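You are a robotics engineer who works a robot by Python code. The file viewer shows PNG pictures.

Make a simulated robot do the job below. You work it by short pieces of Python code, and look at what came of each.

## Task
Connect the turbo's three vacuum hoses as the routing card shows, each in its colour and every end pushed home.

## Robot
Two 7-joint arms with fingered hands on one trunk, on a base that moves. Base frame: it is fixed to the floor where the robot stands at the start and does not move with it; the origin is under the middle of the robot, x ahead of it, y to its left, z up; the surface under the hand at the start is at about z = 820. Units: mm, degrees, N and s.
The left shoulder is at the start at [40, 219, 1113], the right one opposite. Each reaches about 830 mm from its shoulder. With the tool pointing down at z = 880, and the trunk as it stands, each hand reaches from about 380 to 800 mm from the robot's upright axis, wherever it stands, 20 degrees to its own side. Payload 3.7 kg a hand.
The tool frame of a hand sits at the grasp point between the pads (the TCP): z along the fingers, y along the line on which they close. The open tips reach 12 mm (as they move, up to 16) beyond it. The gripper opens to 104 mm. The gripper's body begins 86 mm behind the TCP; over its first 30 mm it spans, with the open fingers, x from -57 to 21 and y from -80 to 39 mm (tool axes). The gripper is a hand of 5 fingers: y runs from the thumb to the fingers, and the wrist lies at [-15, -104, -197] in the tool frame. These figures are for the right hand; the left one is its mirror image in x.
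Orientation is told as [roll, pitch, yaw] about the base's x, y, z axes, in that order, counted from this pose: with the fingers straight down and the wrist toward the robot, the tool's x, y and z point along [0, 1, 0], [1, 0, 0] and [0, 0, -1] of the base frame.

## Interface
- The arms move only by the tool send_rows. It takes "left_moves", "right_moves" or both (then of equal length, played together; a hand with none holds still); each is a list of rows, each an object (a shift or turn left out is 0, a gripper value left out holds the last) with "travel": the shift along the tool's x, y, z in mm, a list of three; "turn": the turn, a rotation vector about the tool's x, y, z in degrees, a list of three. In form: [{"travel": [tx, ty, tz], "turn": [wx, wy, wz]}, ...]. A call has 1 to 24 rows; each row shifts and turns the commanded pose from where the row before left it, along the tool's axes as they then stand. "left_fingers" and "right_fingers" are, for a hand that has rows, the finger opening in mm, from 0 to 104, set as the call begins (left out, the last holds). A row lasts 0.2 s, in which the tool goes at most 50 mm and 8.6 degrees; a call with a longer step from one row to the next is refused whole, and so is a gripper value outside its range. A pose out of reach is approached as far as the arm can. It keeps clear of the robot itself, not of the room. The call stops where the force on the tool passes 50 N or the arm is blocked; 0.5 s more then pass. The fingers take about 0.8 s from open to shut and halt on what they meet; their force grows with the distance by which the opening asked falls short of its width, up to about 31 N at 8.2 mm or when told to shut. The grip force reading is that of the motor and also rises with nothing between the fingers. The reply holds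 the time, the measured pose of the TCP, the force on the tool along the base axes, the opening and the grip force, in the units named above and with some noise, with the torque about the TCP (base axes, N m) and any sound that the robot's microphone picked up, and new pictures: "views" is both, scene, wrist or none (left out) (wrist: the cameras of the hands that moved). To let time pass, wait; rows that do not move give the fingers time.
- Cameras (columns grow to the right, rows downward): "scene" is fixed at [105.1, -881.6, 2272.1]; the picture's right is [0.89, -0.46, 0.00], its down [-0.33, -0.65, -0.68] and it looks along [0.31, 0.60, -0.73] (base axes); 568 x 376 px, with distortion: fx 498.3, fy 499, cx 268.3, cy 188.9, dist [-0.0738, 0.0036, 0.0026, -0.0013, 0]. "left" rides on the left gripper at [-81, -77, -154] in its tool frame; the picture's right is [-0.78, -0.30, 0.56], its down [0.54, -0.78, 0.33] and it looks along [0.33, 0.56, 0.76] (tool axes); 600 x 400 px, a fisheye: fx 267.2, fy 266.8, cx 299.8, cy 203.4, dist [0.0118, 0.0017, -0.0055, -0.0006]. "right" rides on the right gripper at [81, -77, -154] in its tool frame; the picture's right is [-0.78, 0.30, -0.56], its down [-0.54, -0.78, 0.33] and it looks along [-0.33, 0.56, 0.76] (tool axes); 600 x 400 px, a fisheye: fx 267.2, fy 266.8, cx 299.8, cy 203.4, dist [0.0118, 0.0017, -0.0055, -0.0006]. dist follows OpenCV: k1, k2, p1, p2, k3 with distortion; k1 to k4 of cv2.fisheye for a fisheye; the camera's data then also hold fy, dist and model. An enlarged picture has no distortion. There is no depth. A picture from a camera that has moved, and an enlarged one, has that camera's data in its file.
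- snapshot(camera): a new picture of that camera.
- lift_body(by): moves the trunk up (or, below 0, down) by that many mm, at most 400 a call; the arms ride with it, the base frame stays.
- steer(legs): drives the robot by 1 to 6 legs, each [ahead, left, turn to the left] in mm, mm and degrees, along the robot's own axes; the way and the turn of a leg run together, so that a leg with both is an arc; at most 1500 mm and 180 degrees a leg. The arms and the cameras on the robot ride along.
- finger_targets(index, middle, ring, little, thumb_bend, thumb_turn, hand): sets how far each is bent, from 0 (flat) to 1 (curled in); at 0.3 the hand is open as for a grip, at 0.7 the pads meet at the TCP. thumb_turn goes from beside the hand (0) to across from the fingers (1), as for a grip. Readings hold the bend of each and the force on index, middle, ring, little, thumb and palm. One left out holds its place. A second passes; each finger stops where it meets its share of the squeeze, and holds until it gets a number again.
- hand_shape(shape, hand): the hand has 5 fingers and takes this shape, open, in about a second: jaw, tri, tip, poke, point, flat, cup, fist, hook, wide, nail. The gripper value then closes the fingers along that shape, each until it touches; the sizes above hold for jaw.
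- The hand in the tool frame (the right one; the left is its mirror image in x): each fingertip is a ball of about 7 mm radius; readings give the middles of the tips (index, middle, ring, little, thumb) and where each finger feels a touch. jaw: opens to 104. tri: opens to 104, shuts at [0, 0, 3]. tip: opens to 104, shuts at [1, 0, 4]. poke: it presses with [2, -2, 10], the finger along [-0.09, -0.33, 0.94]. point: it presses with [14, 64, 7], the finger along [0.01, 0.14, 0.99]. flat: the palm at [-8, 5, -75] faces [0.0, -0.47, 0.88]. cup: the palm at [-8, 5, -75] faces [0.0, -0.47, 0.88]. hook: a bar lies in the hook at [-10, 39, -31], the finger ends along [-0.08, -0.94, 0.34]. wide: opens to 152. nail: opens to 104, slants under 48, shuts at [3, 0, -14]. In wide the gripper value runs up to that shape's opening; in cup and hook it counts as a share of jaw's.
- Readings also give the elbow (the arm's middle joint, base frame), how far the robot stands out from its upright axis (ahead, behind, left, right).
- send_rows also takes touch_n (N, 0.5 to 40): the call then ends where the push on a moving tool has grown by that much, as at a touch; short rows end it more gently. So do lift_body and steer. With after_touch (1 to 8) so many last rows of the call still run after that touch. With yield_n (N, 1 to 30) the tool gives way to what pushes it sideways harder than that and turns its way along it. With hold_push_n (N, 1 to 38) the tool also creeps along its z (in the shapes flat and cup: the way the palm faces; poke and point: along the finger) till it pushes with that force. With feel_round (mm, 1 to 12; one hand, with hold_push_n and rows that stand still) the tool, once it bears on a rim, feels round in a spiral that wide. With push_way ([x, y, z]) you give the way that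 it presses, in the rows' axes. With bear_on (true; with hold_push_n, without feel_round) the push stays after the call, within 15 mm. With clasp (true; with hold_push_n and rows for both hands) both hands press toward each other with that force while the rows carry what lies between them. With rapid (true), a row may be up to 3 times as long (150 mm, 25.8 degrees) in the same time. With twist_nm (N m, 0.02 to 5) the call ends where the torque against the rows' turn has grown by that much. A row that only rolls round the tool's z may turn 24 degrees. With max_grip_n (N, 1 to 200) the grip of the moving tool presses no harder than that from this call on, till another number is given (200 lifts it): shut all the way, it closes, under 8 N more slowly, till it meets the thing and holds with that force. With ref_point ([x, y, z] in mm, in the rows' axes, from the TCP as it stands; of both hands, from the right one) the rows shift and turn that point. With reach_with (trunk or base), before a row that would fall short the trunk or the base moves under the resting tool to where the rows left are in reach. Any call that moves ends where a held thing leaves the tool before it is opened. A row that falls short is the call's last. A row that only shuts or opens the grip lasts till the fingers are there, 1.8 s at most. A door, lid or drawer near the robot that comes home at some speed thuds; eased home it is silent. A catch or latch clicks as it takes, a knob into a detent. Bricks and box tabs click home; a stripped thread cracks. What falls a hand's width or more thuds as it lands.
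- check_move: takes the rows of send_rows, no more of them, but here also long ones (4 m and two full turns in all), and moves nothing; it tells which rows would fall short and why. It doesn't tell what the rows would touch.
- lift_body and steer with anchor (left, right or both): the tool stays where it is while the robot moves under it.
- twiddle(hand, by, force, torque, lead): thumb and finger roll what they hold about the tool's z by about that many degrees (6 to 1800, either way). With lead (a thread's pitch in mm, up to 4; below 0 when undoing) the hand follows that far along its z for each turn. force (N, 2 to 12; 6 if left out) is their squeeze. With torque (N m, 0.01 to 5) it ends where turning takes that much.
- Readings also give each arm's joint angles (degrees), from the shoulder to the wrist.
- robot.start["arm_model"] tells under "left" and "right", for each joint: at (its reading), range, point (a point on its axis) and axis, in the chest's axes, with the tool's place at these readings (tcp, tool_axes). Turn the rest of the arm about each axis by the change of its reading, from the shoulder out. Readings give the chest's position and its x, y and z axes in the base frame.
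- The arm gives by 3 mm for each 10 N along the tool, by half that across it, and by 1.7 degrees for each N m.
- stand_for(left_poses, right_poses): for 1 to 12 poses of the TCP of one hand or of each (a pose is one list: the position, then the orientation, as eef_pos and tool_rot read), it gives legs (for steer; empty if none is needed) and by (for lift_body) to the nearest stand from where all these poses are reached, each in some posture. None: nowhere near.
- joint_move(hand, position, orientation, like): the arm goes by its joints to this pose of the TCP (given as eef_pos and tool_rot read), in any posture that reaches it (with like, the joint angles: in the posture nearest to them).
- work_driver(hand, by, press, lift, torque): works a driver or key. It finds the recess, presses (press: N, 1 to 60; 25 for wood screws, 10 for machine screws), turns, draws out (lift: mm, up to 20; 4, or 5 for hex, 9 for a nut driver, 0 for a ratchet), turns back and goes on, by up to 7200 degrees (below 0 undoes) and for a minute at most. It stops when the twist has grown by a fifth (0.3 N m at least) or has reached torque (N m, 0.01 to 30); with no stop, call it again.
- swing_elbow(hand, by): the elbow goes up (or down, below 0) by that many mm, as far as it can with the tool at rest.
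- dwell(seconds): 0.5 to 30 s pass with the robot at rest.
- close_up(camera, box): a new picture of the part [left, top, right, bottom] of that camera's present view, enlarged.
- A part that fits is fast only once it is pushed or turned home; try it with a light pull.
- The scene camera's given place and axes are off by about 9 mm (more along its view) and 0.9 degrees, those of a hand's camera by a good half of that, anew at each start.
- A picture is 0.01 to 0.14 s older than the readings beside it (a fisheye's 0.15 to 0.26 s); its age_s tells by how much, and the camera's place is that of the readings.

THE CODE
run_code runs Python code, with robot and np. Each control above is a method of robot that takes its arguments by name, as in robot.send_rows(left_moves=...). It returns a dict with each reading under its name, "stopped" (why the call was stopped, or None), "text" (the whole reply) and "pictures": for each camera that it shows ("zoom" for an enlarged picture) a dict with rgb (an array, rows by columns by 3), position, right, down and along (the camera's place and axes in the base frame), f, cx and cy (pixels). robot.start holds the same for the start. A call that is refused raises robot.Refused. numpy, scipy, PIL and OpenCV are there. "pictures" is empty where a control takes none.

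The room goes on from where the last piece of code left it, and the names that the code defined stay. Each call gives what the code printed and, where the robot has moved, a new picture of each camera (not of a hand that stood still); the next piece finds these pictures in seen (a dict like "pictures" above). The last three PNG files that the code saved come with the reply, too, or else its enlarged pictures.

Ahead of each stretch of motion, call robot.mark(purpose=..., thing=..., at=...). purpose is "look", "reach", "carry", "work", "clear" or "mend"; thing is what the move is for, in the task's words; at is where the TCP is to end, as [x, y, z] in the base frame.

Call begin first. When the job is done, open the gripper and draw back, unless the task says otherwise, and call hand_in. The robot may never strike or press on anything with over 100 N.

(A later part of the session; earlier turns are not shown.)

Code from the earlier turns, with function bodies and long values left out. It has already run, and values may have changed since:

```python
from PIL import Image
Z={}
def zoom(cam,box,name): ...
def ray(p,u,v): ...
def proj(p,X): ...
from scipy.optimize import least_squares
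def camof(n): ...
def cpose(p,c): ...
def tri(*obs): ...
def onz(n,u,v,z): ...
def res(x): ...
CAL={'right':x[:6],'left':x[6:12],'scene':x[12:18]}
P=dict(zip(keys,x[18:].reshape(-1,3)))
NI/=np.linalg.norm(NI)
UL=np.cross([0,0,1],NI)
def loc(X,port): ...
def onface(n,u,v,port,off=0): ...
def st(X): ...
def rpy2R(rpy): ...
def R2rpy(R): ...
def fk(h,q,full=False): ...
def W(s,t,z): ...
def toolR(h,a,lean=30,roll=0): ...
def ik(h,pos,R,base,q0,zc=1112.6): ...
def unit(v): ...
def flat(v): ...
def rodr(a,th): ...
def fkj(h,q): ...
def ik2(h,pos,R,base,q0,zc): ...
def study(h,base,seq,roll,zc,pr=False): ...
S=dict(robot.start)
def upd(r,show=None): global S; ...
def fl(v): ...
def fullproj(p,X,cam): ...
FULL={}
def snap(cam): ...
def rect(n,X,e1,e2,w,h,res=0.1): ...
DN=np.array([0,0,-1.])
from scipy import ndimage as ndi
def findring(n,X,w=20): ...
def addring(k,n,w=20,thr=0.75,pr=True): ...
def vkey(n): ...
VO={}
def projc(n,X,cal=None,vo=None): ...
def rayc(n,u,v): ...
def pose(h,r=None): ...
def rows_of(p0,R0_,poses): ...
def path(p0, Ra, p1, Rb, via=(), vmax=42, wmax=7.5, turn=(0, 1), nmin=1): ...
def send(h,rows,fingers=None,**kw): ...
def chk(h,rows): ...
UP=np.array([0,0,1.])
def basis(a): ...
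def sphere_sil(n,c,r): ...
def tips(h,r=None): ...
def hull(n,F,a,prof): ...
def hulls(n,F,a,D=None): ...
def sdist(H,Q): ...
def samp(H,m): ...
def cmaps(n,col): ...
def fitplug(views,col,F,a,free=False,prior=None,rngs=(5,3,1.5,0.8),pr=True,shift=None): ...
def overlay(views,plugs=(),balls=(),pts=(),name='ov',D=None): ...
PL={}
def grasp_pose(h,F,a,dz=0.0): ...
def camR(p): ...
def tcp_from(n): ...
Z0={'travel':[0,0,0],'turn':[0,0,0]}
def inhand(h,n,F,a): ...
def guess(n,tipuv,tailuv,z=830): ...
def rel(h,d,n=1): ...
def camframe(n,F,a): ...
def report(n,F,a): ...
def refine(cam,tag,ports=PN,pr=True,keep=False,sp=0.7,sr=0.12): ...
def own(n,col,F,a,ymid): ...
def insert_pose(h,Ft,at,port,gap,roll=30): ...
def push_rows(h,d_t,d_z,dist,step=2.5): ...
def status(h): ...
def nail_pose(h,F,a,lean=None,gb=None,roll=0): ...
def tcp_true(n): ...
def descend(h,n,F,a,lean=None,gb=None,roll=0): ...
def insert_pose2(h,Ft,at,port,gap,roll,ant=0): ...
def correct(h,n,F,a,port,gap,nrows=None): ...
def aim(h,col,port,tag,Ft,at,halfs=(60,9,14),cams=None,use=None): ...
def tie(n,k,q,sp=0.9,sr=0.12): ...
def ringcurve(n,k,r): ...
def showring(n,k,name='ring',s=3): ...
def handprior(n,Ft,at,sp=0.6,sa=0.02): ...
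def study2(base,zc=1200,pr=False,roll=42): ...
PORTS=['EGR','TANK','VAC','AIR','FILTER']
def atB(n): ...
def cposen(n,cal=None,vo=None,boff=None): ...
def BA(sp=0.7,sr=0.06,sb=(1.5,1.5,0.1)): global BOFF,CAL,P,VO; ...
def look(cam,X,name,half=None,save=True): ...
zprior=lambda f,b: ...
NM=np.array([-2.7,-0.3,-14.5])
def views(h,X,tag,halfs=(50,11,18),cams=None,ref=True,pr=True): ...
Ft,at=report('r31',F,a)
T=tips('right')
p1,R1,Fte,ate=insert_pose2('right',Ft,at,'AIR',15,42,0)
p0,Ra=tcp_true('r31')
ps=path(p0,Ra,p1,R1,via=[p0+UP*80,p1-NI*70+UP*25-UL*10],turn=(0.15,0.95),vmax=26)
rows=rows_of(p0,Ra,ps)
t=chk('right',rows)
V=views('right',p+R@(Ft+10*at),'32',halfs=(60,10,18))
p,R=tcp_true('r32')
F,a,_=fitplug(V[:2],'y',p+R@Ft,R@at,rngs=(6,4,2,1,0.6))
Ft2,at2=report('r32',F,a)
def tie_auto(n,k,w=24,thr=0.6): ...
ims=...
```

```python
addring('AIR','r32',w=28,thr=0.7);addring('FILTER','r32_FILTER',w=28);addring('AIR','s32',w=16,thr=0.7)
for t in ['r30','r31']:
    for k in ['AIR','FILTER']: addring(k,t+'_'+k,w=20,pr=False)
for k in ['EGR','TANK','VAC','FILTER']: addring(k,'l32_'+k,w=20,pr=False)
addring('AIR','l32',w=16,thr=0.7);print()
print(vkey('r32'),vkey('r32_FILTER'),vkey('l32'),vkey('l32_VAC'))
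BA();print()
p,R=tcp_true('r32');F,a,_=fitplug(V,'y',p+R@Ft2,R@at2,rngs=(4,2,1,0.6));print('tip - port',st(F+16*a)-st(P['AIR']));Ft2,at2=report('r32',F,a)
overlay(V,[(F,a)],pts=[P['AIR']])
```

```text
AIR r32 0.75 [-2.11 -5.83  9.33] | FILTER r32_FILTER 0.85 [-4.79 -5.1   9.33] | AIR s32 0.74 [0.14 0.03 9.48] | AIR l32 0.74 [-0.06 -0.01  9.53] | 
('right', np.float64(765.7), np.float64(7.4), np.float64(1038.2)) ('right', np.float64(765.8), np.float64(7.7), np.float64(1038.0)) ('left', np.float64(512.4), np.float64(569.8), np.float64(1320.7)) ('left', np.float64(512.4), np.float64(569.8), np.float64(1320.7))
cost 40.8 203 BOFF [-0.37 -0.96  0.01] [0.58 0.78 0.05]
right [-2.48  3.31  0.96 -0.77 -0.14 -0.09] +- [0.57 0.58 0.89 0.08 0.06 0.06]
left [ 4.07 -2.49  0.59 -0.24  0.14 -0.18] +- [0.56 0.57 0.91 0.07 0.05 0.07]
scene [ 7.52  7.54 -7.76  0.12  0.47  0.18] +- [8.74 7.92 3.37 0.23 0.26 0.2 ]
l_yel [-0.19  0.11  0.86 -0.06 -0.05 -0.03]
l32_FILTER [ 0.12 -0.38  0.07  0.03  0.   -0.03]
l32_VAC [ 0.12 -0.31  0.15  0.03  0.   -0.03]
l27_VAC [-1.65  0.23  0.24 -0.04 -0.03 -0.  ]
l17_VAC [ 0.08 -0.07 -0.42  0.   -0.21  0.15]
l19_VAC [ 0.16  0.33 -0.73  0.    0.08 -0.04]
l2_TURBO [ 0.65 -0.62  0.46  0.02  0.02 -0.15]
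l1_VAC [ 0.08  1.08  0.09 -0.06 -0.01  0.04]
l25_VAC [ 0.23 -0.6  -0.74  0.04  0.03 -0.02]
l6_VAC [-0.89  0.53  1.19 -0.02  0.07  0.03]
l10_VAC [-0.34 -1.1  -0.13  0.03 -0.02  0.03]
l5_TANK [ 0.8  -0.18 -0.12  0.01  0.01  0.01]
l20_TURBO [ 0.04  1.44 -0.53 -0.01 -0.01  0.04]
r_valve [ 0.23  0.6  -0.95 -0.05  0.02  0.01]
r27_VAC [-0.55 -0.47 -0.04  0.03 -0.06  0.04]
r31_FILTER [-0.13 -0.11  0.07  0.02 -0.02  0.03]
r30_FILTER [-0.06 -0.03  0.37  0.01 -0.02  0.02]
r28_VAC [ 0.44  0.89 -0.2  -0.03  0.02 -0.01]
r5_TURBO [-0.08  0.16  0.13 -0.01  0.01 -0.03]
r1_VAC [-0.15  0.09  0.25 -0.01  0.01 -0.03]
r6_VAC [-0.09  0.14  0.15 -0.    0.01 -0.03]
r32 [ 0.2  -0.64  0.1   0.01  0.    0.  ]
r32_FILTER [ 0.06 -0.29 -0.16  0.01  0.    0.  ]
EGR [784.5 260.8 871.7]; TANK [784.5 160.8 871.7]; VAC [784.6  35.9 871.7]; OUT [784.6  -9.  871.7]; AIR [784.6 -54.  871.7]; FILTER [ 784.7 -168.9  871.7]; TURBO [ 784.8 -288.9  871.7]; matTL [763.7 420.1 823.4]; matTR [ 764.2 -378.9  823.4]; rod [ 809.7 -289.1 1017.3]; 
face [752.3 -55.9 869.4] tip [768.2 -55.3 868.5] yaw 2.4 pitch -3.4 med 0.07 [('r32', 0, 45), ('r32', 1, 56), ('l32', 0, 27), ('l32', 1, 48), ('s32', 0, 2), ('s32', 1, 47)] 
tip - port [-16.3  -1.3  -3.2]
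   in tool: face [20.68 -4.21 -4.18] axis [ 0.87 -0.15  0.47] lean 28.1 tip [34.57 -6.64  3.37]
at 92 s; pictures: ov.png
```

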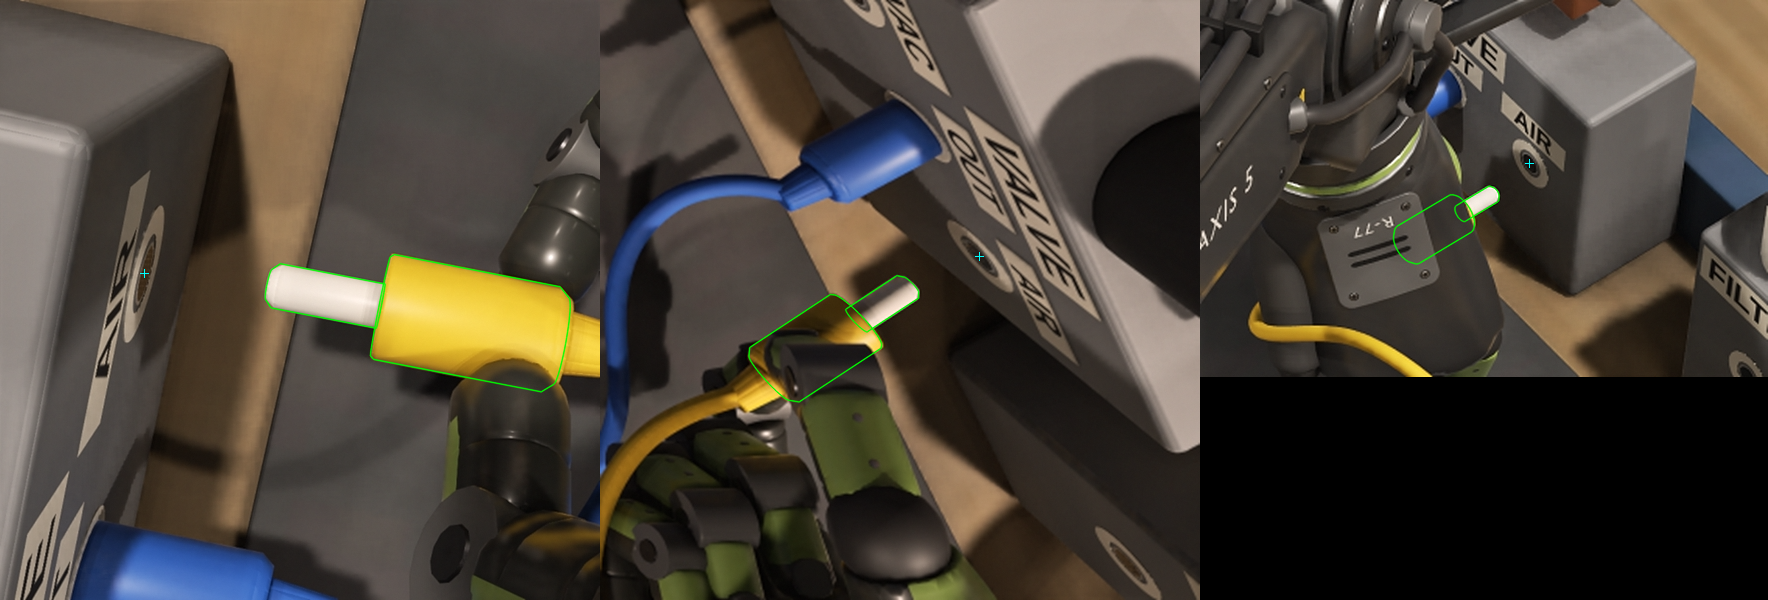

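```python
def refine(cam,tag,ports,pr=True,sp=1.0,sr=0.12,main=None):
    O=[];main=main or cam[0]+tag
    for k in ports:
        uv=fullproj(FULL[cam],P[k],cam)[0];H,Wd=FULL[cam]['rgb'].shape[:2]
        o,R=cpose(FULL[cam],CAL[cam]);d=unit(P[k]-o)
        if not(12<uv[0]<Wd-12 and 12<uv[1]<H-12) or d@R[:,2]<0.42 or d@NI<0.075: continue
        n=cam[0]+tag+'_'+k;look(cam,P[k],n,half=24 if np.linalg.norm(P[k]-o)<450 else 12,save=False)
        if main in Z:
            for f in ('position','right','down','along'): Z[n][f]=Z[main][f]
        q,sc,ab=findring(n,P[k],24)
        if sc>0.66 and abs(ab[2]-9.5)<0.45: O.append((k,n,q,sc))
    if not O: print(cam,'no rings');return
    v=vkey(O[0][1])
    def res(x):
        r=[]
        for k,n,q,sc in O:
            o,R=cposen(n,None,{v:x});d=(P[k]-o)@R;p=Z[n];sg=4e-4/(d[2]/np.linalg.norm(d))**1.5
            r+=[(d[0]/d[2]-(q[0]-p['cx'])/p['f'])/sg,(d[1]/d[2]-(q[1]-p['cy'])/p['f'])/sg]
        return np.r_[r,x[:3]/sp,x[3:]/sr]
    s=least_squares(res,np.zeros(6),loss='soft_l1');VO[v]=s.x
    if pr:print(cam,[(k,round(sc,2)) for k,n,q,sc in O],'vo',s.x,'cost %.1f'%s.cost)
def aim(h,col,port,tag,Ft,at,halfs=(62,9,14),cams=None,use=None,rngs=(3,1.5,0.8,0.6)):
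    p,R=pose(h);V=views(h,p+R@(Ft+12*at),tag,halfs=halfs,cams=cams)
    p,R=tcp_true(V[0]);F,a=p+R@Ft,R@at;print('by hand pose: tip - port',st(F+16*a)-st(P[port]))
    F,a,_=fitplug([V[i] for i in use] if use else V,col,F,a,rngs=rngs);print('tip - port',st(F+16*a)-st(P[port]));Ft,at=report(V[0],F,a)
    overlay(V,[(F,a)],pts=[P[port]]);return F,a,Ft,at,V
Ft,at=Ft2,at2
r=send('right',correct('right','r32',F,a,'AIR',5)+[Z0]);status('right')
F,a,Ft2,at2,V=aim('right','y','AIR','33',Ft,at)
```

```text
t 93.4 stopped None | pos [745.4  68.  858.8] st [747.1 -45.7 858.8] rot [20.4, 42.2, -92.8] F [0.3, 0.0, -0.4] w 9.6 g 5.0 ff [5.1, 0.0, 0.1, 0.0, 4.8, 0.1] q [70.1, 44.7, -83.6, 72.9, 70.0, -64.0, 145.6] el [ 390.2 -189.3 1123.1]
F st [ 0.3 -0.  -0.4] M [0.01, 0.02, -0.02] [3.0, 10.9, -13.3] [3.5, -14.0, -15.1] [[3.2, 7.8, -13.6], None, None, None, [3.3, -8.3, -14.3]] []
right [('VAC', 0.91), ('AIR', 0.78), ('FILTER', 0.8)] vo [-1.49  1.92  0.45  0.02 -0.02 -0.04] cost 2.3
left [('EGR', 0.87), ('TANK', 0.91), ('VAC', 0.93), ('AIR', 0.87), ('FILTER', 0.94)] vo [-0.05 -0.29  0.09  0.03  0.   -0.05] cost 0.2
by hand pose: tip - port [-4.7  0.2 -0.7]
face [763.7 -53.9 871.2] tip [779.6 -53.8 871.1] yaw 0.4 pitch -0.6 med 0.07 [('r33', 0, 45), ('r33', 1, 50), ('l33', 0, 22), ('l33', 1, 40), ('s33', 0, 3), ('s33', 1, 6)] 
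tip - port [-4.9  0.2 -0.6]
   in tool: face [20.63 -4.39 -4.49] axis [ 0.86 -0.15  0.48] lean 28.9 tip [34.44 -6.73  3.23]
at 93 s; pictures: scene, right, ov.png
```

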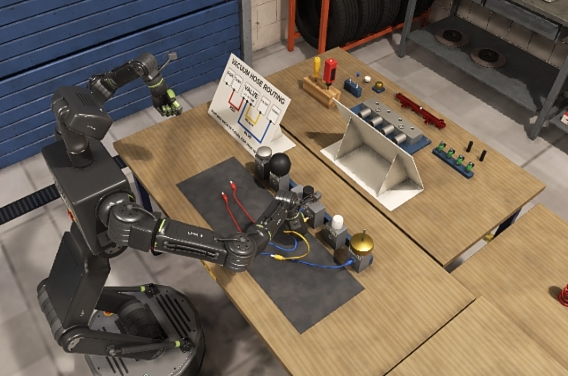

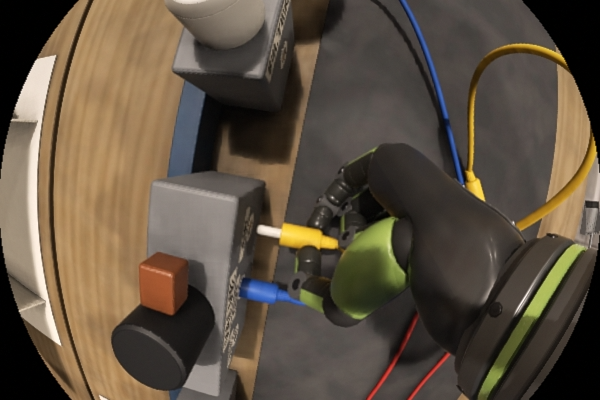

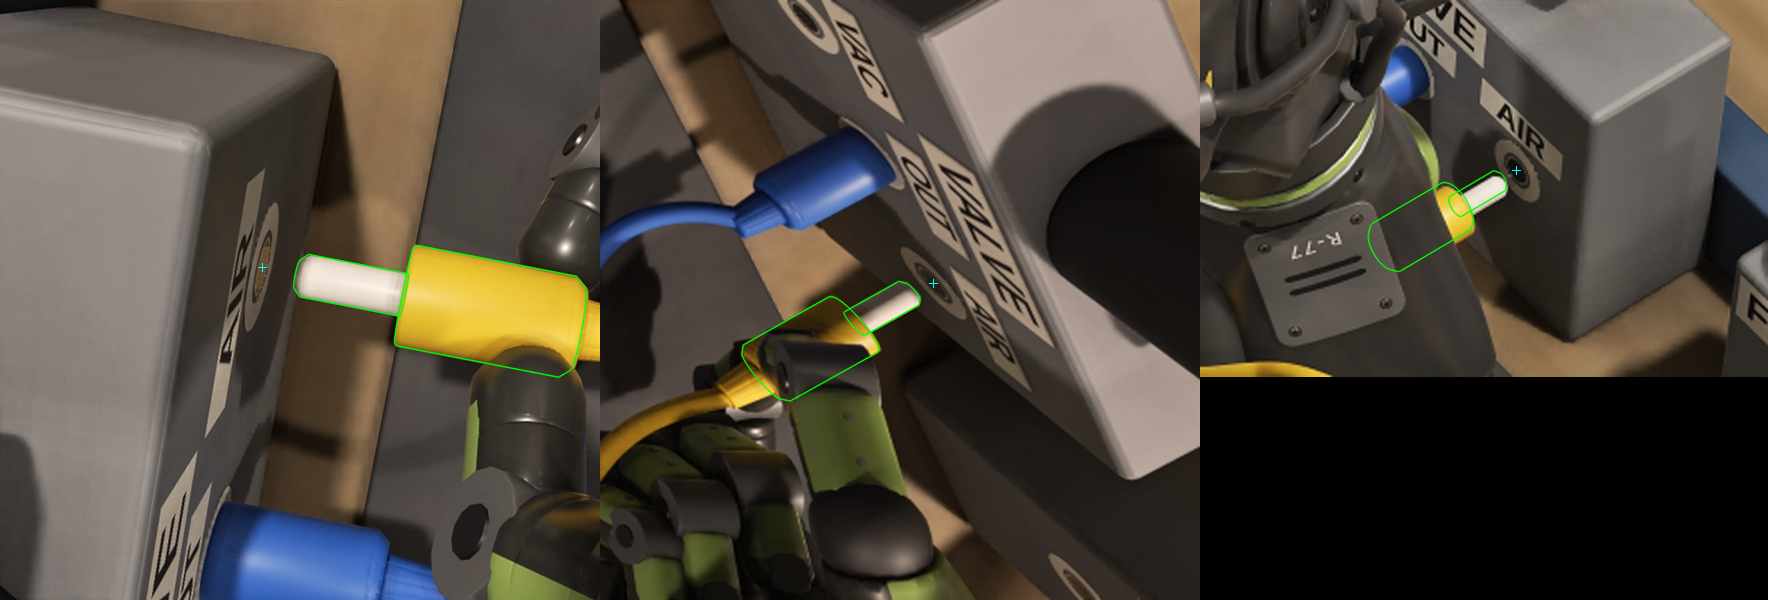

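```python
def insert(h,port,err,thing):
    robot.mark(purpose='work',thing=thing,at=fl(pose(h)[0]+NI*(16-err[0])))
    s0=st(pose(h)[0]);gap=-err[0]
    r=send(h,rel(h,NI*1.5-UL*err[1]-UP*err[2])+rel(h,NI*(gap+5),4),touch_n=4);status(h);print('went',st(pose(h)[0])-s0)
    if r['stopped'] or st(r[h+'_force'])[0]<-3: print('HALT');return False
    r=send(h,rel(h,NI*19.5,10),touch_n=24,max_grip_n=26);status(h);print('went',st(pose(h)[0])-s0)
    return 'snap' in r['text'] or 'click' in r['text']
ok=insert('right','AIR',st(F+16*a)-st(P['AIR']),'push yellow hose end into VALVE AIR');print(ok)
V=views('right',P['AIR']-10*NI,'34',halfs=(62,9,14))
overlay(V,[(P['AIR'],NI)],pts=[P['AIR']])
```

```text
t 94.9 stopped None | pos [756.7  69.6 859.4] st [758.5 -45.9 859.4] rot [20.4, 42.2, -92.8] F [-2.1, -0.4, -0.2] w 9.7 g 9.9 ff [5.8, 0.0, 0.0, 0.0, 5.8, 0.1] q [70.5, 42.6, -83.1, 69.0, 70.7, -64.0, 143.5] el [ 400.9 -181.1 1126.7]
F st [-2.1 -0.1 -0.2] M [0.02, 0.01, -0.05] [3.2, 10.9, -14.1] [1.8, -14.1, -15.0] [[3.2, 7.7, -14.5], None, None, None, [3.0, -8.1, -13.8]] []
went [11.4 -0.2  0.6]
t 97.1 stopped None | pos [767.8  70.  859.4] st [769.5 -47.2 859.4] rot [20.3, 42.0, -93.3] F [-19.6, -1.1, 0.2] w 7.9 g 25.8 ff [25.1, 0.1, 0.0, 0.1, 27.6, 0.0] q [70.7, 39.4, -82.5, 63.0, 71.7, -64.1, 140.4] el [ 409.2 -168.5 1121.8]
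F st [-19.5   1.9   0.2] M [0.05, -0.2, -0.21] [4.2, 10.7, -14.0] [-2.2, -12.5, -16.6] [[3.2, 6.5, -14.2], None, None, None, [0.2, -8.0, -14.4]] []
went [22.4 -1.5  0.6]
False
right no rings
left [('EGR', 0.87), ('TANK', 0.91), ('VAC', 0.93), ('FILTER', 0.69)] vo [-0.32 -0.14 -0.2  -0.03  0.01 -0.03] cost 0.2
at 97 s; pictures: scene, right, ov.png
```

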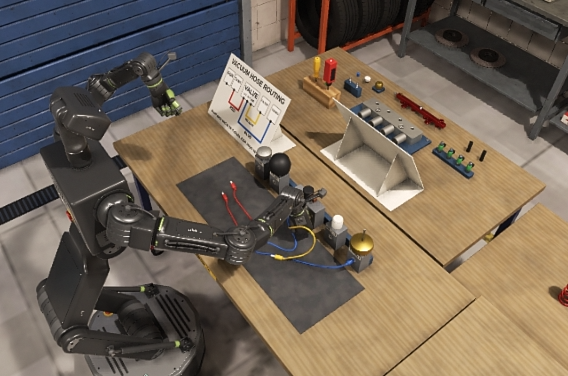

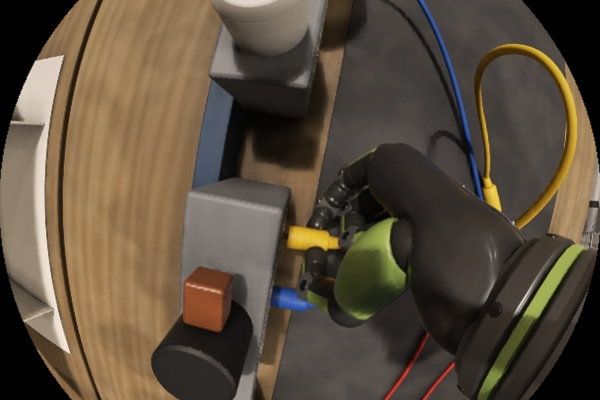

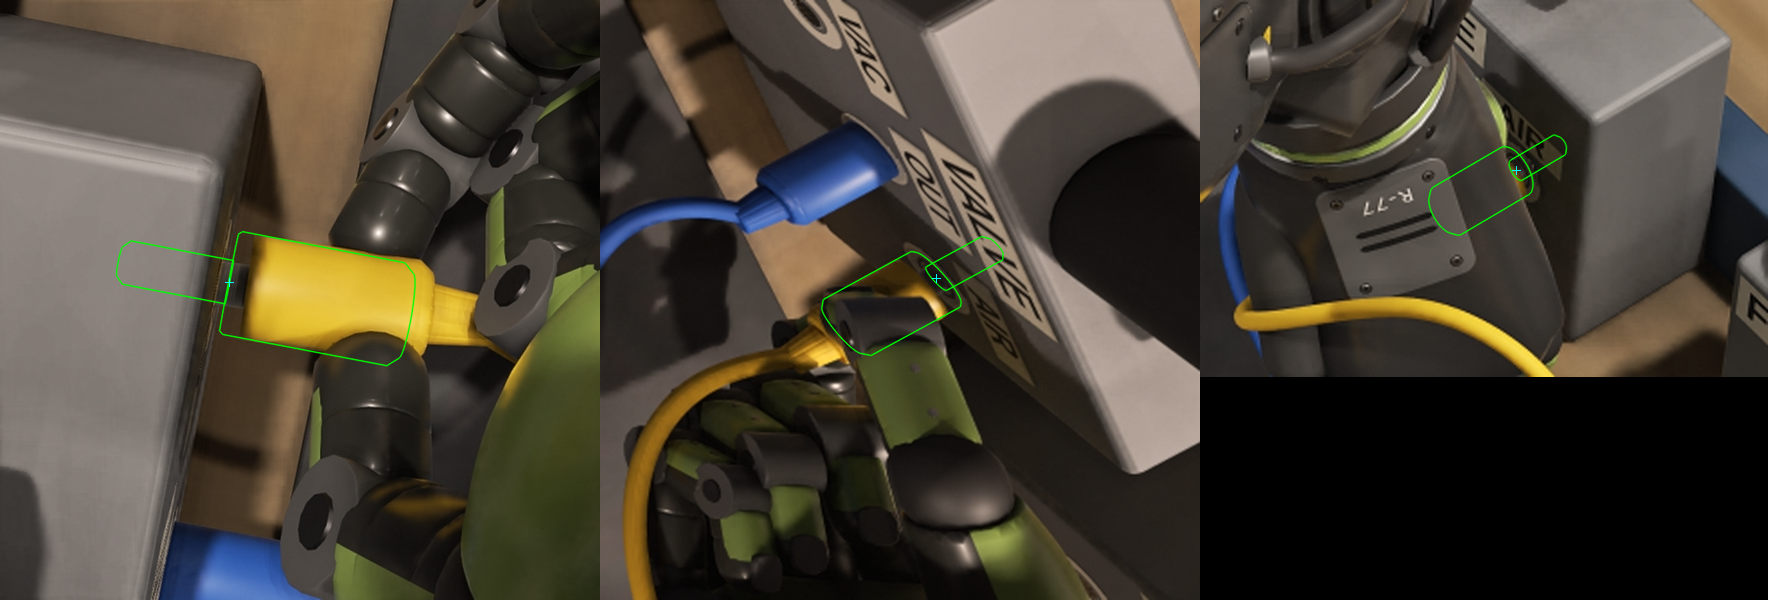

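```python
r=send('right',rel('right',NI*1+UL*1.2+UP*0.3)+rel('right',NI*4.5,3),touch_n=12,max_grip_n=32);status('right')
V=views('right',P['AIR']-10*NI,'35',halfs=(62,9,14),pr=False)
overlay(V,[(P['AIR'],NI)],pts=[P['AIR']])
```

```text
t 98.3 stopped None | pos [772.2  72.5 858.1] st [774.3 -45.3 858.1] rot [20.1, 42.0, -93.4] F [-23.1, -1.7, 0.5] w 7.6 g 30.6 ff [30.0, 0.0, 0.0, 0.1, 32.0, 0.0] q [70.8, 38.3, -82.3, 61.0, 71.9, -64.2, 139.5] el [ 411.6 -161.5 1122. ]
F st [-23.1   1.8   0.5] M [0.02, -0.17, -0.24] [4.2, 10.7, -14.0] [-2.2, -12.5, -16.6] [[2.6, 7.3, -13.6], None, None, None, [-0.7, -7.1, -15.0]] ['heard: snap']
right no rings
at 98 s; pictures: scene, right, ov.png
```

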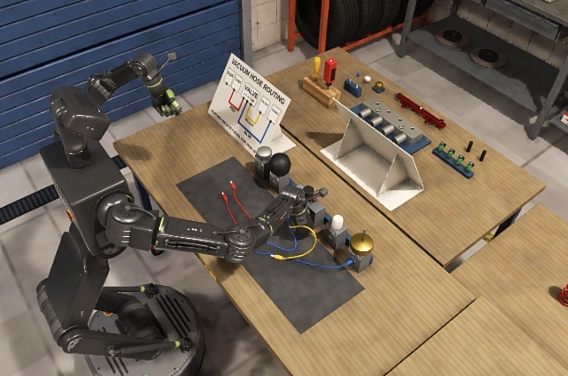

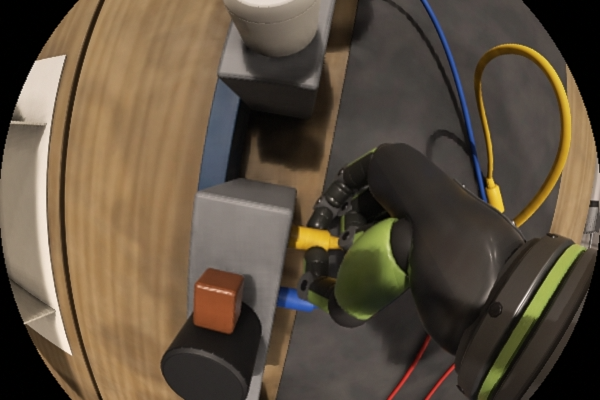

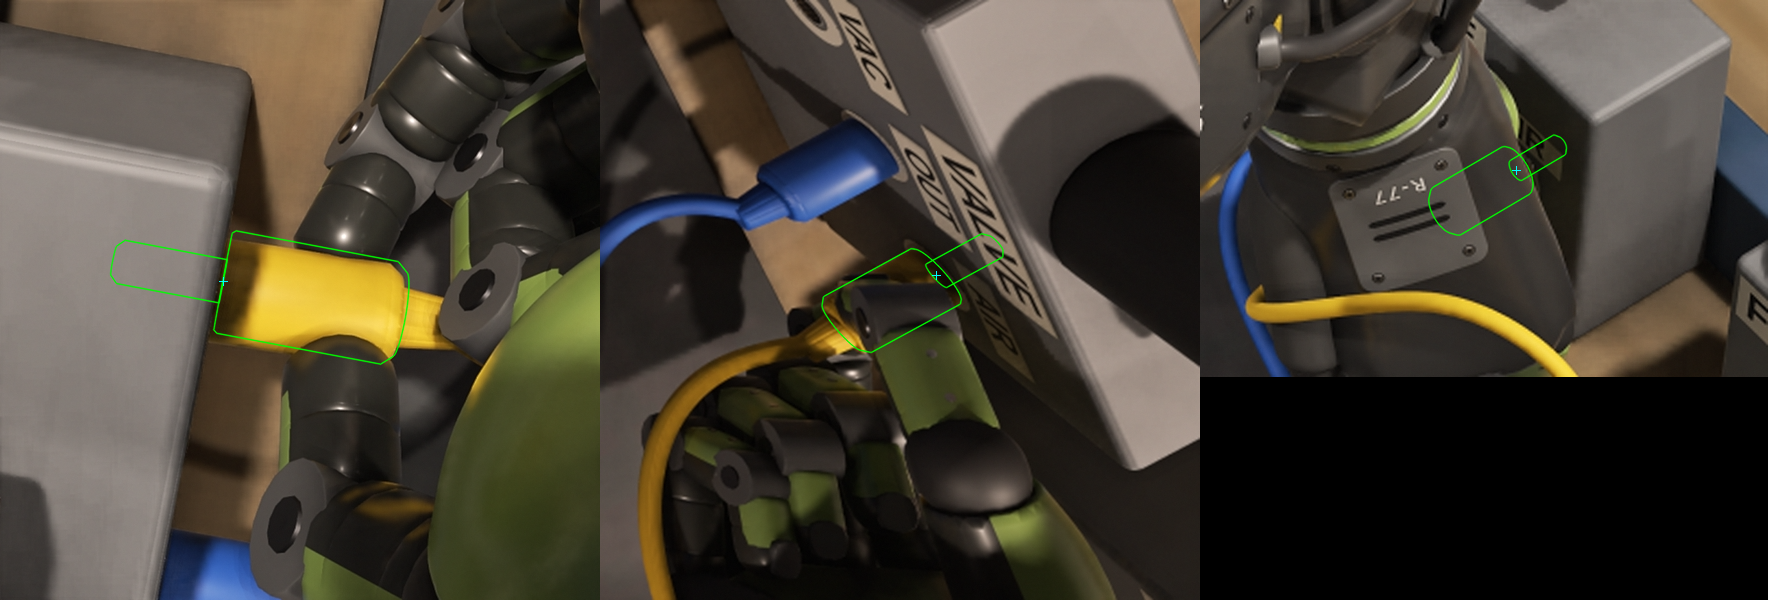

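```python
def pull(h,thing):
    f=-st(S[h+'_force'])[0]
    robot.mark(purpose='work',thing=thing,at=fl(pose(h)[0]-NI*4))
    r=send(h,rel(h,-NI*(f+3)/1.85,3)+[Z0,Z0]);status(h)
pull('right','light pull on yellow hose end in VALVE AIR')
for cam in ['left','right','scene']: snap(cam)
look('scene',W(660,-110,870),'s36',half=45,save=False);look('left',W(650,-100,880),'l36',half=42,save=False);refine('left','36',PORTS)
r=robot.close_up(camera='right',box=[400,20,600,260]);Z['r36']=r['pictures']['zoom'];Z['r36']['standB']=True
overlay(['s36','l36','r36'])
```

```text
t 99.8 stopped None | pos [766.8  71.8 859. ] st [768.8 -45.2 859. ] rot [20.3, 42.2, -93.1] F [-0.9, -0.5, -2.2] w 6.3 g 23.0 ff [16.2, 0.0, 0.0, 0.0, 14.8, 0.0] q [70.4, 40.3, -82.1, 65.0, 71.0, -64.3, 141.4] el [ 409.7 -168.6 1122.2]
F st [-1.  -0.4 -2.2] M [0.0, 0.07, -0.1] [9.4, 9.6, -12.6] [2.0, -13.3, -15.2] [[8.6, 5.1, -11.2], None, None, None, [3.6, -8.6, -15.3]] []
left [('EGR', 0.88), ('TANK', 0.91), ('VAC', 0.92)] vo [-0.45 -0.02  0.29  0.02 -0.13  0.03] cost 0.7
at 100 s; pictures: scene, right, ov.png
```

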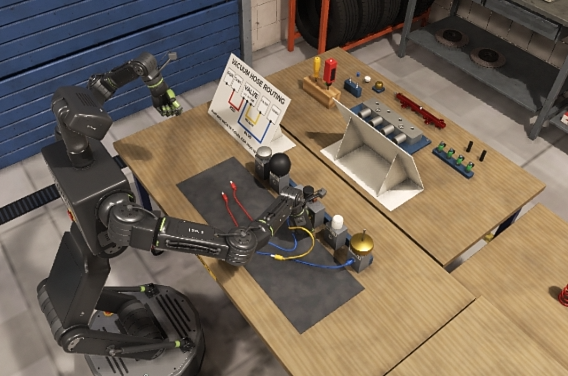

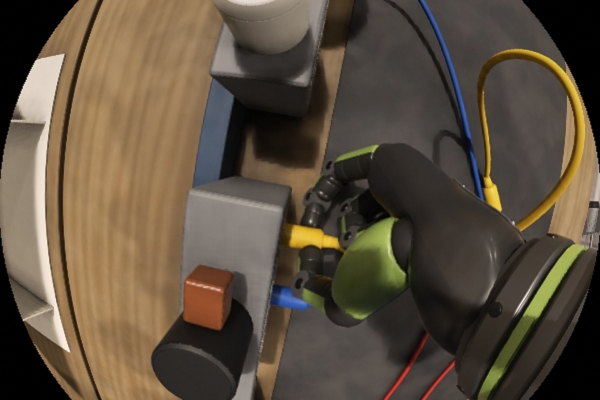

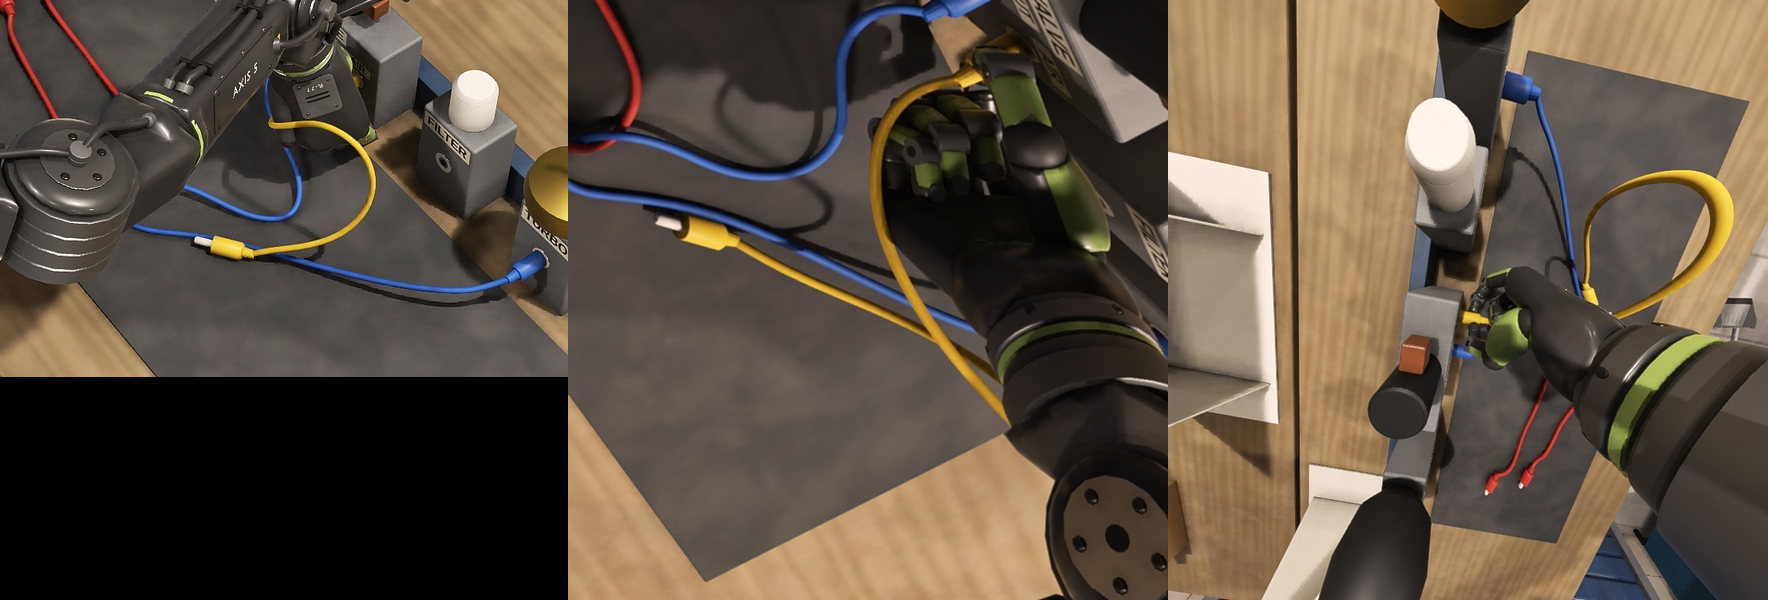

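```python
def mask(n,col):
    im=Z[n]['rgb'].astype(float);R,G,B=im[...,0],im[...,1],im[...,2]
    if col=='y': return (B<0.36*R)&(G>0.55*R)&(G<0.9*R)&(R>60)
    if col=='r': return (G<0.42*R)&(R>60)
    return (R<0.6*B)&(B>60)
def trace(n,pts,others,col):
    D={m:ndi.distance_transform_edt(~mask(m,col))-ndi.distance_transform_edt(mask(m,col)) for m in others}
    for q in pts:
        o,d=rayc(n,*q);zs=np.arange(822,1040,1.);X=o+np.outer((zs-o[2])/d[2],d);out=[]
        for m in others:
            uv=projc(m,X);e=ndi.map_coordinates(D[m],[uv[:,1],uv[:,0]],order=1,cval=99)
            lab,k=ndi.label(e<0);out.append([st(X[lab==i+1].mean(0)).round().tolist() for i in range(k)])
        print(q,out)
trace('s36',[(271,122),(300,123),(330,127),(355,143),(371,170),(373,195),(360,222),(330,240),(295,249),(260,252)],['r36','l36'],'y')
F,a=guess('s36',(196,240),(252,254),831.5)
look('scene',F,'s36y',half=14,save=False);look('left',F,'l36y',half=9,save=False)
for f in ('position','right','down','along'): Z['l36y'][f]=Z['l36'][f]
F,a,_=fitplug(['s36y','l36y'],'y',F,a);PL['y1']=(F,a);overlay(['s36y','l36y'],[(F,a)])
trace('s36',[(140,229),(190,239),(300,261),(350,275),(400,286),(450,290),(299,170),(296,200),(270,218),(220,201)],['l36'],'b')
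```

```text
(271, 122) [[], [[675.0, -72.0, 908.0], [660.0, -90.0, 938.0]]]
(300, 123) [[[738.0, -38.0, 826.0], [669.0, -114.0, 955.0]], [[717.0, -61.0, 865.0], [673.0, -111.0, 948.0], [669.0, -114.0, 955.0]]]
(330, 127) [[[698.0, -120.0, 934.0], [677.0, -142.0, 972.0]], [[742.0, -72.0, 853.0]]]
(355, 143) [[[704.0, -144.0, 932.0], [685.0, -163.0, 968.0]], [[756.0, -91.0, 839.0]]]
(371, 170) [[[701.0, -169.0, 926.0], [691.0, -179.0, 944.0]], [[757.0, -112.0, 822.0]]]
(373, 195) [[[689.0, -186.0, 921.0]], []]
(360, 222) [[[678.0, -186.0, 893.0], [664.0, -200.0, 920.0]], [[678.0, -187.0, 894.0]]]
(330, 240) [[[659.0, -173.0, 868.0], [632.0, -202.0, 924.0]], [[659.0, -173.0, 868.0]]]
(295, 249) [[[639.0, -154.0, 851.0], [606.0, -191.0, 921.0]], [[638.0, -154.0, 852.0]]]
(260, 252) [[[620.0, -132.0, 837.0], [586.0, -172.0, 912.0]], [[620.0, -132.0, 837.0]]]
face [595.2 -99.  831.9] tip [585.8 -86.2 831.9] yaw 126.5 pitch 0.0 med 0.05 [('s36y', 0, 56), ('s36y', 1, 55), ('l36y', 0, 55), ('l36y', 1, 25)] 
(140, 229) [[[557.0, -47.0, 826.0]]]
(190, 239) [[[586.0, -80.0, 825.0]]]
(300, 261) [[[643.0, -156.0, 832.0]]]
(350, 275) [[[666.0, -194.0, 836.0]]]
(400, 286) [[[689.0, -230.0, 844.0]]]
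(450, 290) [[]]
(299, 170) [[[702.0, -81.0, 832.0], [666.0, -121.0, 902.0]]]
(296, 200) [[[680.0, -105.0, 832.0], [657.0, -130.0, 878.0]]]
(270, 218) [[[652.0, -104.0, 828.0], [638.0, -120.0, 857.0]]]
(220, 201) [[[626.0, -68.0, 834.0], [616.0, -81.0, 856.0]]]
at 100 s; pictures: ov.png
```

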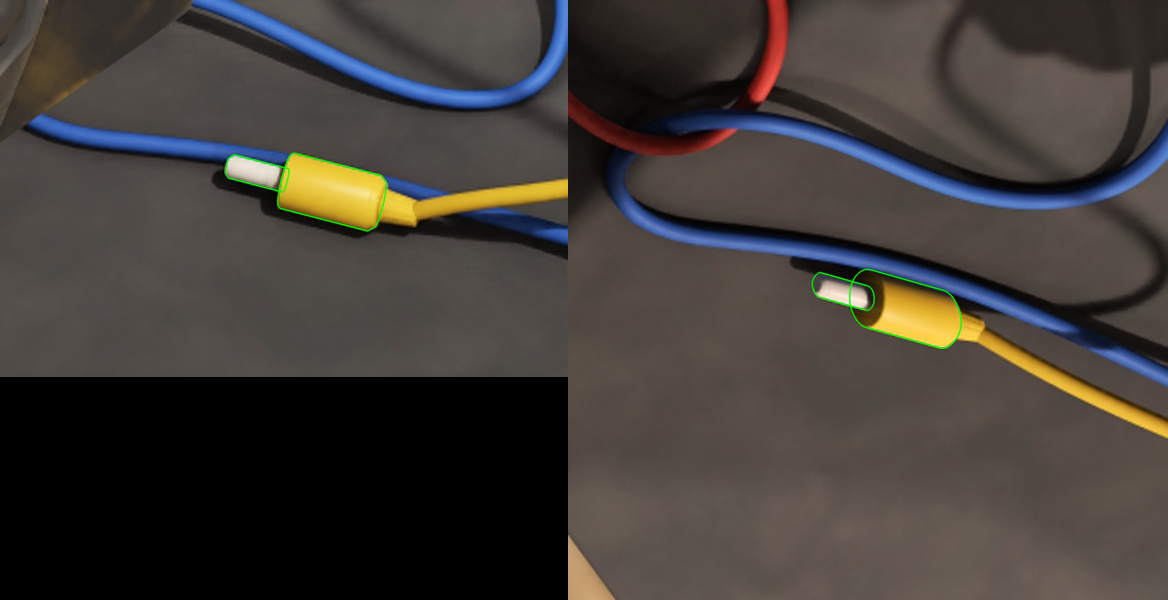

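```python
NR=NM*[-1,1,1]
p0,Ra=pose('right');back=-Ra[:,2]
R1=rodr(UP,np.radians(25))@toolR('right',NI,24,25);p1=W(722,-35,1000)-R1@NR
pa=p0+back*15
ps=[(p0+back*6,Ra),(pa,Ra)]+path(pa,Ra,p1,R1,via=[pa+UP*70+UL*15],turn=(0.35,1),vmax=26)[1:]
rows=[Z0]+rows_of(p0,Ra,ps);print([st(q+Q@NR).tolist() for q,Q in ps]);t=chk('right',rows);assert 'every row is in reach' in t
robot.mark(purpose='clear',thing='yellow hose end in VALVE AIR',at=fl(p1))
r=send('right',rows,27,max_grip_n=12);status('right')
V=views('right',P['AIR']-12*NI,'37o',halfs=(30,9,14))
Fo,ao,_=fitplug(V[1:],'y',P['AIR'],NI,rngs=(2,1,0.8));print(st(Fo)-st(P['AIR']))
overlay(V,[(P['AIR'],NI)],name='ov2')
look('scene',W(650,-110,860),'s37',half=48,save=False);look('left',W(650,-100,860),'l37',half=40,save=False);overlay(['s37','l37'])
```

```text
[[761.6, -57.3, 874.1], [757.4, -62.2, 880.4], [755.8, -56.4, 907.5], [752.0, -51.6, 930.0], [748.6, -48.3, 945.1], [744.0, -45.0, 959.6], [738.2, -41.7, 973.3], [731.2, -38.5, 986.4], [725.1, -36.1, 995.8], [722.0, -35.0, 1000.0]]
11 rows: every row is in reach
right fingertips at the last pose, as now bent (base frame): [[731.0, 71.0, 998.0], [703.0, 47.0, 1035.0], [688.0, 39.0, 1036.0], [676.0, 33.0, 1036.0], [713.0, 84.0, 1006.0]]
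t 103.1 stopped None | pos [718.6  82.2 988. ] st [722.8 -27.6 988. ] rot [23.9, 24.7, -56.1] F [0.6, 0.4, 0.5] w 26.5 g 0.1 ff [0.1, 0.1, 0.0, 0.0, 0.0, 0.0] q [85.5, 50.5, -85.4, 89.0, 68.6, -75.7, 117.3] el [ 381.3 -211.9 1186.7]
F st [0.7 0.3 0.5] M [0.02, -0.03, 0.02] [2.3, 20.6, -13.1] [1.8, -20.3, -15.1] None []
right [('VAC', 0.9), ('FILTER', 0.83)] vo [-0.02 -0.46  0.52  0.01  0.    0.4 ] cost 2.8
left [('EGR', 0.88), ('TANK', 0.92), ('VAC', 0.92), ('FILTER', 0.91)] vo [-0.54 -0.02  0.46  0.01 -0.19  0.03] cost 1.2
face [784.9 -54.2 871.6] tip [800.7 -53.9 871.5] yaw 0.8 pitch -0.4 med 0.04 [('l37o', 0, 38), ('l37o', 1, 9), ('s37o', 0, 56), ('s37o', 1, 3)] 
[ 0.3 -0.2 -0.1]
at 103 s; pictures: scene, right, ov2.png, ov.png
```

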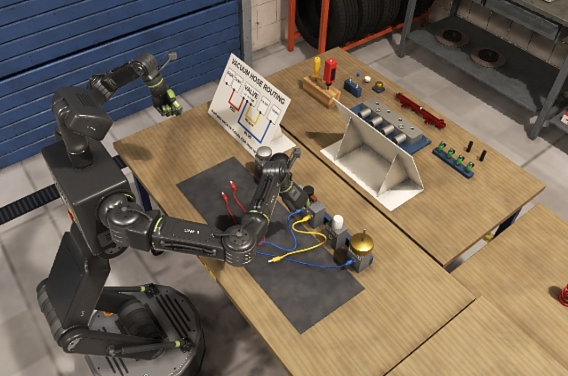

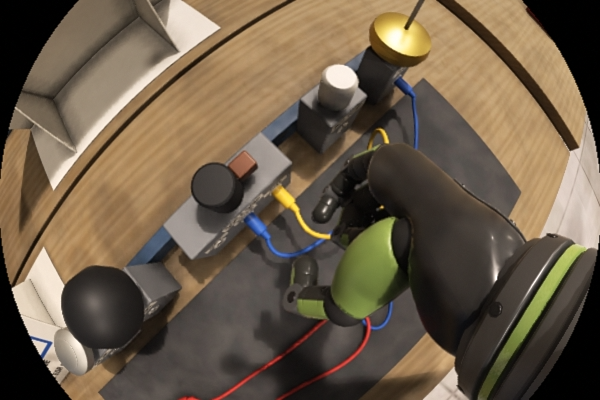

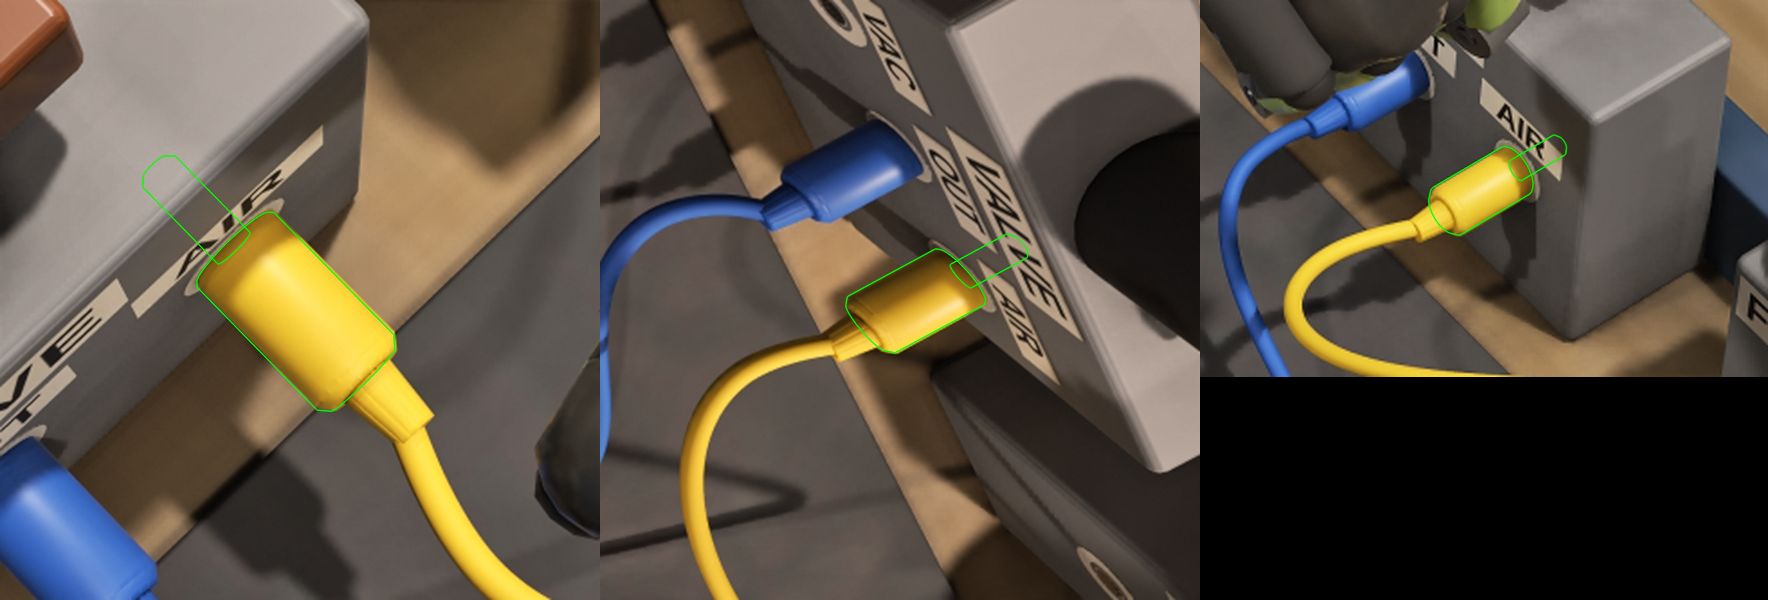

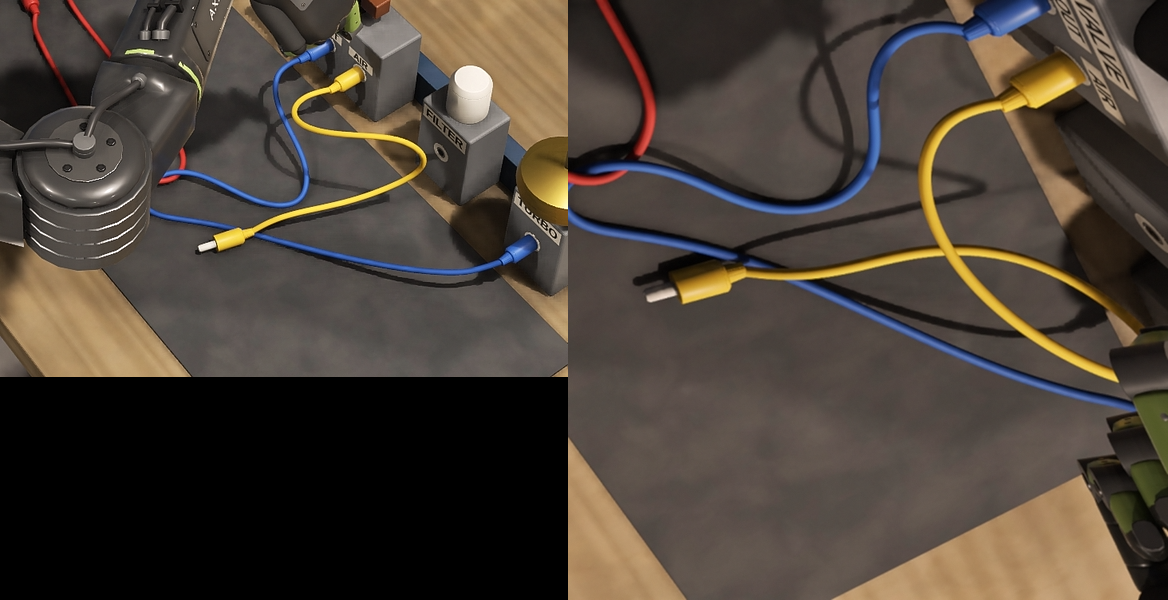

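```python
F,a=guess('s37',(198,248),(254,232),831.5)
look('scene',F,'s37y',half=14,save=False);look('left',F,'l37y',half=9,save=False)
for n in ('l37y','l37'):
    for f in ('position','right','down','along'): Z[n][f]=Z['l37o'][f]
F,a,_=fitplug(['s37y','l37y'],'y',F,a);PL['y1']=(F,a);overlay(['s37y','l37y'],[(F,a)])
print('yellow');trace('s37',[(270,225),(300,212),(340,202),(380,190),(410,175),(423,157),(410,142),(380,136),(340,134),(305,126),(295,108)],['l37'],'y')
side=np.cross(UP,flat(a))
print('blue, along / left of the plug face')
m=mask('s37y','b');yy,xx=np.nonzero(m)
for x in range(60,560,30):
    ys=yy[xx==x];ys=ys[ys>ys.max()-22] if len(ys) else ys
    if len(ys): X=onz('s37y',x,ys.mean(),827);print(x,round((X-F)@flat(a),1),round((X-F)@side,1),end=' | ')
q=S['right_joint angles'];base=(131.8,240.5,-0.5);print()
for lean in (10,15,22):
    pg,Rg=nail_pose('right',F,a,lean,15);print(lean,ik2('right',pg,Rg,base,[49,80,-80,80,140,-40,-50],1200))
```

```text
face [ 578.6 -106.9  832. ] tip [ 563.4 -102.7  831.7] yaw 164.3 pitch -1.2 med 0.05 [('s37y', 0, 53), ('s37y', 1, 54), ('l37y', 0, 50), ('l37y', 1, 27)] 
yellow
(270, 225) [[[627.0, -124.0, 839.0]]]
(300, 212) [[[654.0, -132.0, 845.0]]]
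(340, 202) [[[690.0, -144.0, 846.0]]]
(380, 190) [[[723.0, -160.0, 854.0], [709.0, -174.0, 880.0]]]
(410, 175) [[[744.0, -174.0, 876.0], [728.0, -189.0, 904.0]]]
(423, 157) [[]]
(410, 142) [[[798.0, -118.0, 822.0], [795.0, -120.0, 827.0]]]
(380, 136) [[[775.0, -100.0, 832.0], [736.0, -139.0, 900.0], [722.0, -153.0, 926.0]]]
(340, 134) [[[740.0, -83.0, 842.0], [714.0, -111.0, 891.0], [702.0, -124.0, 914.0]]]
(305, 126) [[[706.0, -72.0, 870.0], [701.0, -78.0, 879.0], [693.0, -86.0, 893.0]]]
(295, 108) [[[707.0, -55.0, 878.0], [704.0, -59.0, 883.0], [690.0, -75.0, 910.0]]]
blue, along / left of the plug face
60 40.2 -56.4 | 90 34.2 -49.6 | 120 27.7 -44.7 | 150 20.7 -40.5 | 180 13.9 -36.4 | 210 7.0 -32.2 | 240 0.2 -28.0 | 270 -6.5 -23.7 | 300 -13.2 -19.2 | 330 -20.0 -14.9 | 360 -41.4 -47.8 | 390 -47.2 -40.8 | 420 -39.0 1.1 | 450 -45.5 5.8 | 480 -51.9 10.8 | 510 -58.2 16.1 | 540 -64.6 21.1 | 
10 (array([ 58.93,  55.67, -76.18,  62.41, 120.6 , -70.33, -78.96]), np.float64(0.002805798455399735), array([ 335.2, -232.6, 1104.1]), np.float64(43.40058299646164))
15 (array([ 60.31,  52.2 , -77.1 ,  55.65, 122.09, -76.05, -78.94]), np.float64(0.004371909983837745), array([ 350.3, -220.4, 1100.6]), np.float64(38.95263828821652))
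22 (array([ 62.33,  46.47, -79.22,  44.27, 124.43, -84.26, -79.79]), np.float64(0.011392442045201878), array([ 373.9, -198.4, 1095.9]), np.float64(30.741824368386318))
at 103 s; pictures: ov.png
```

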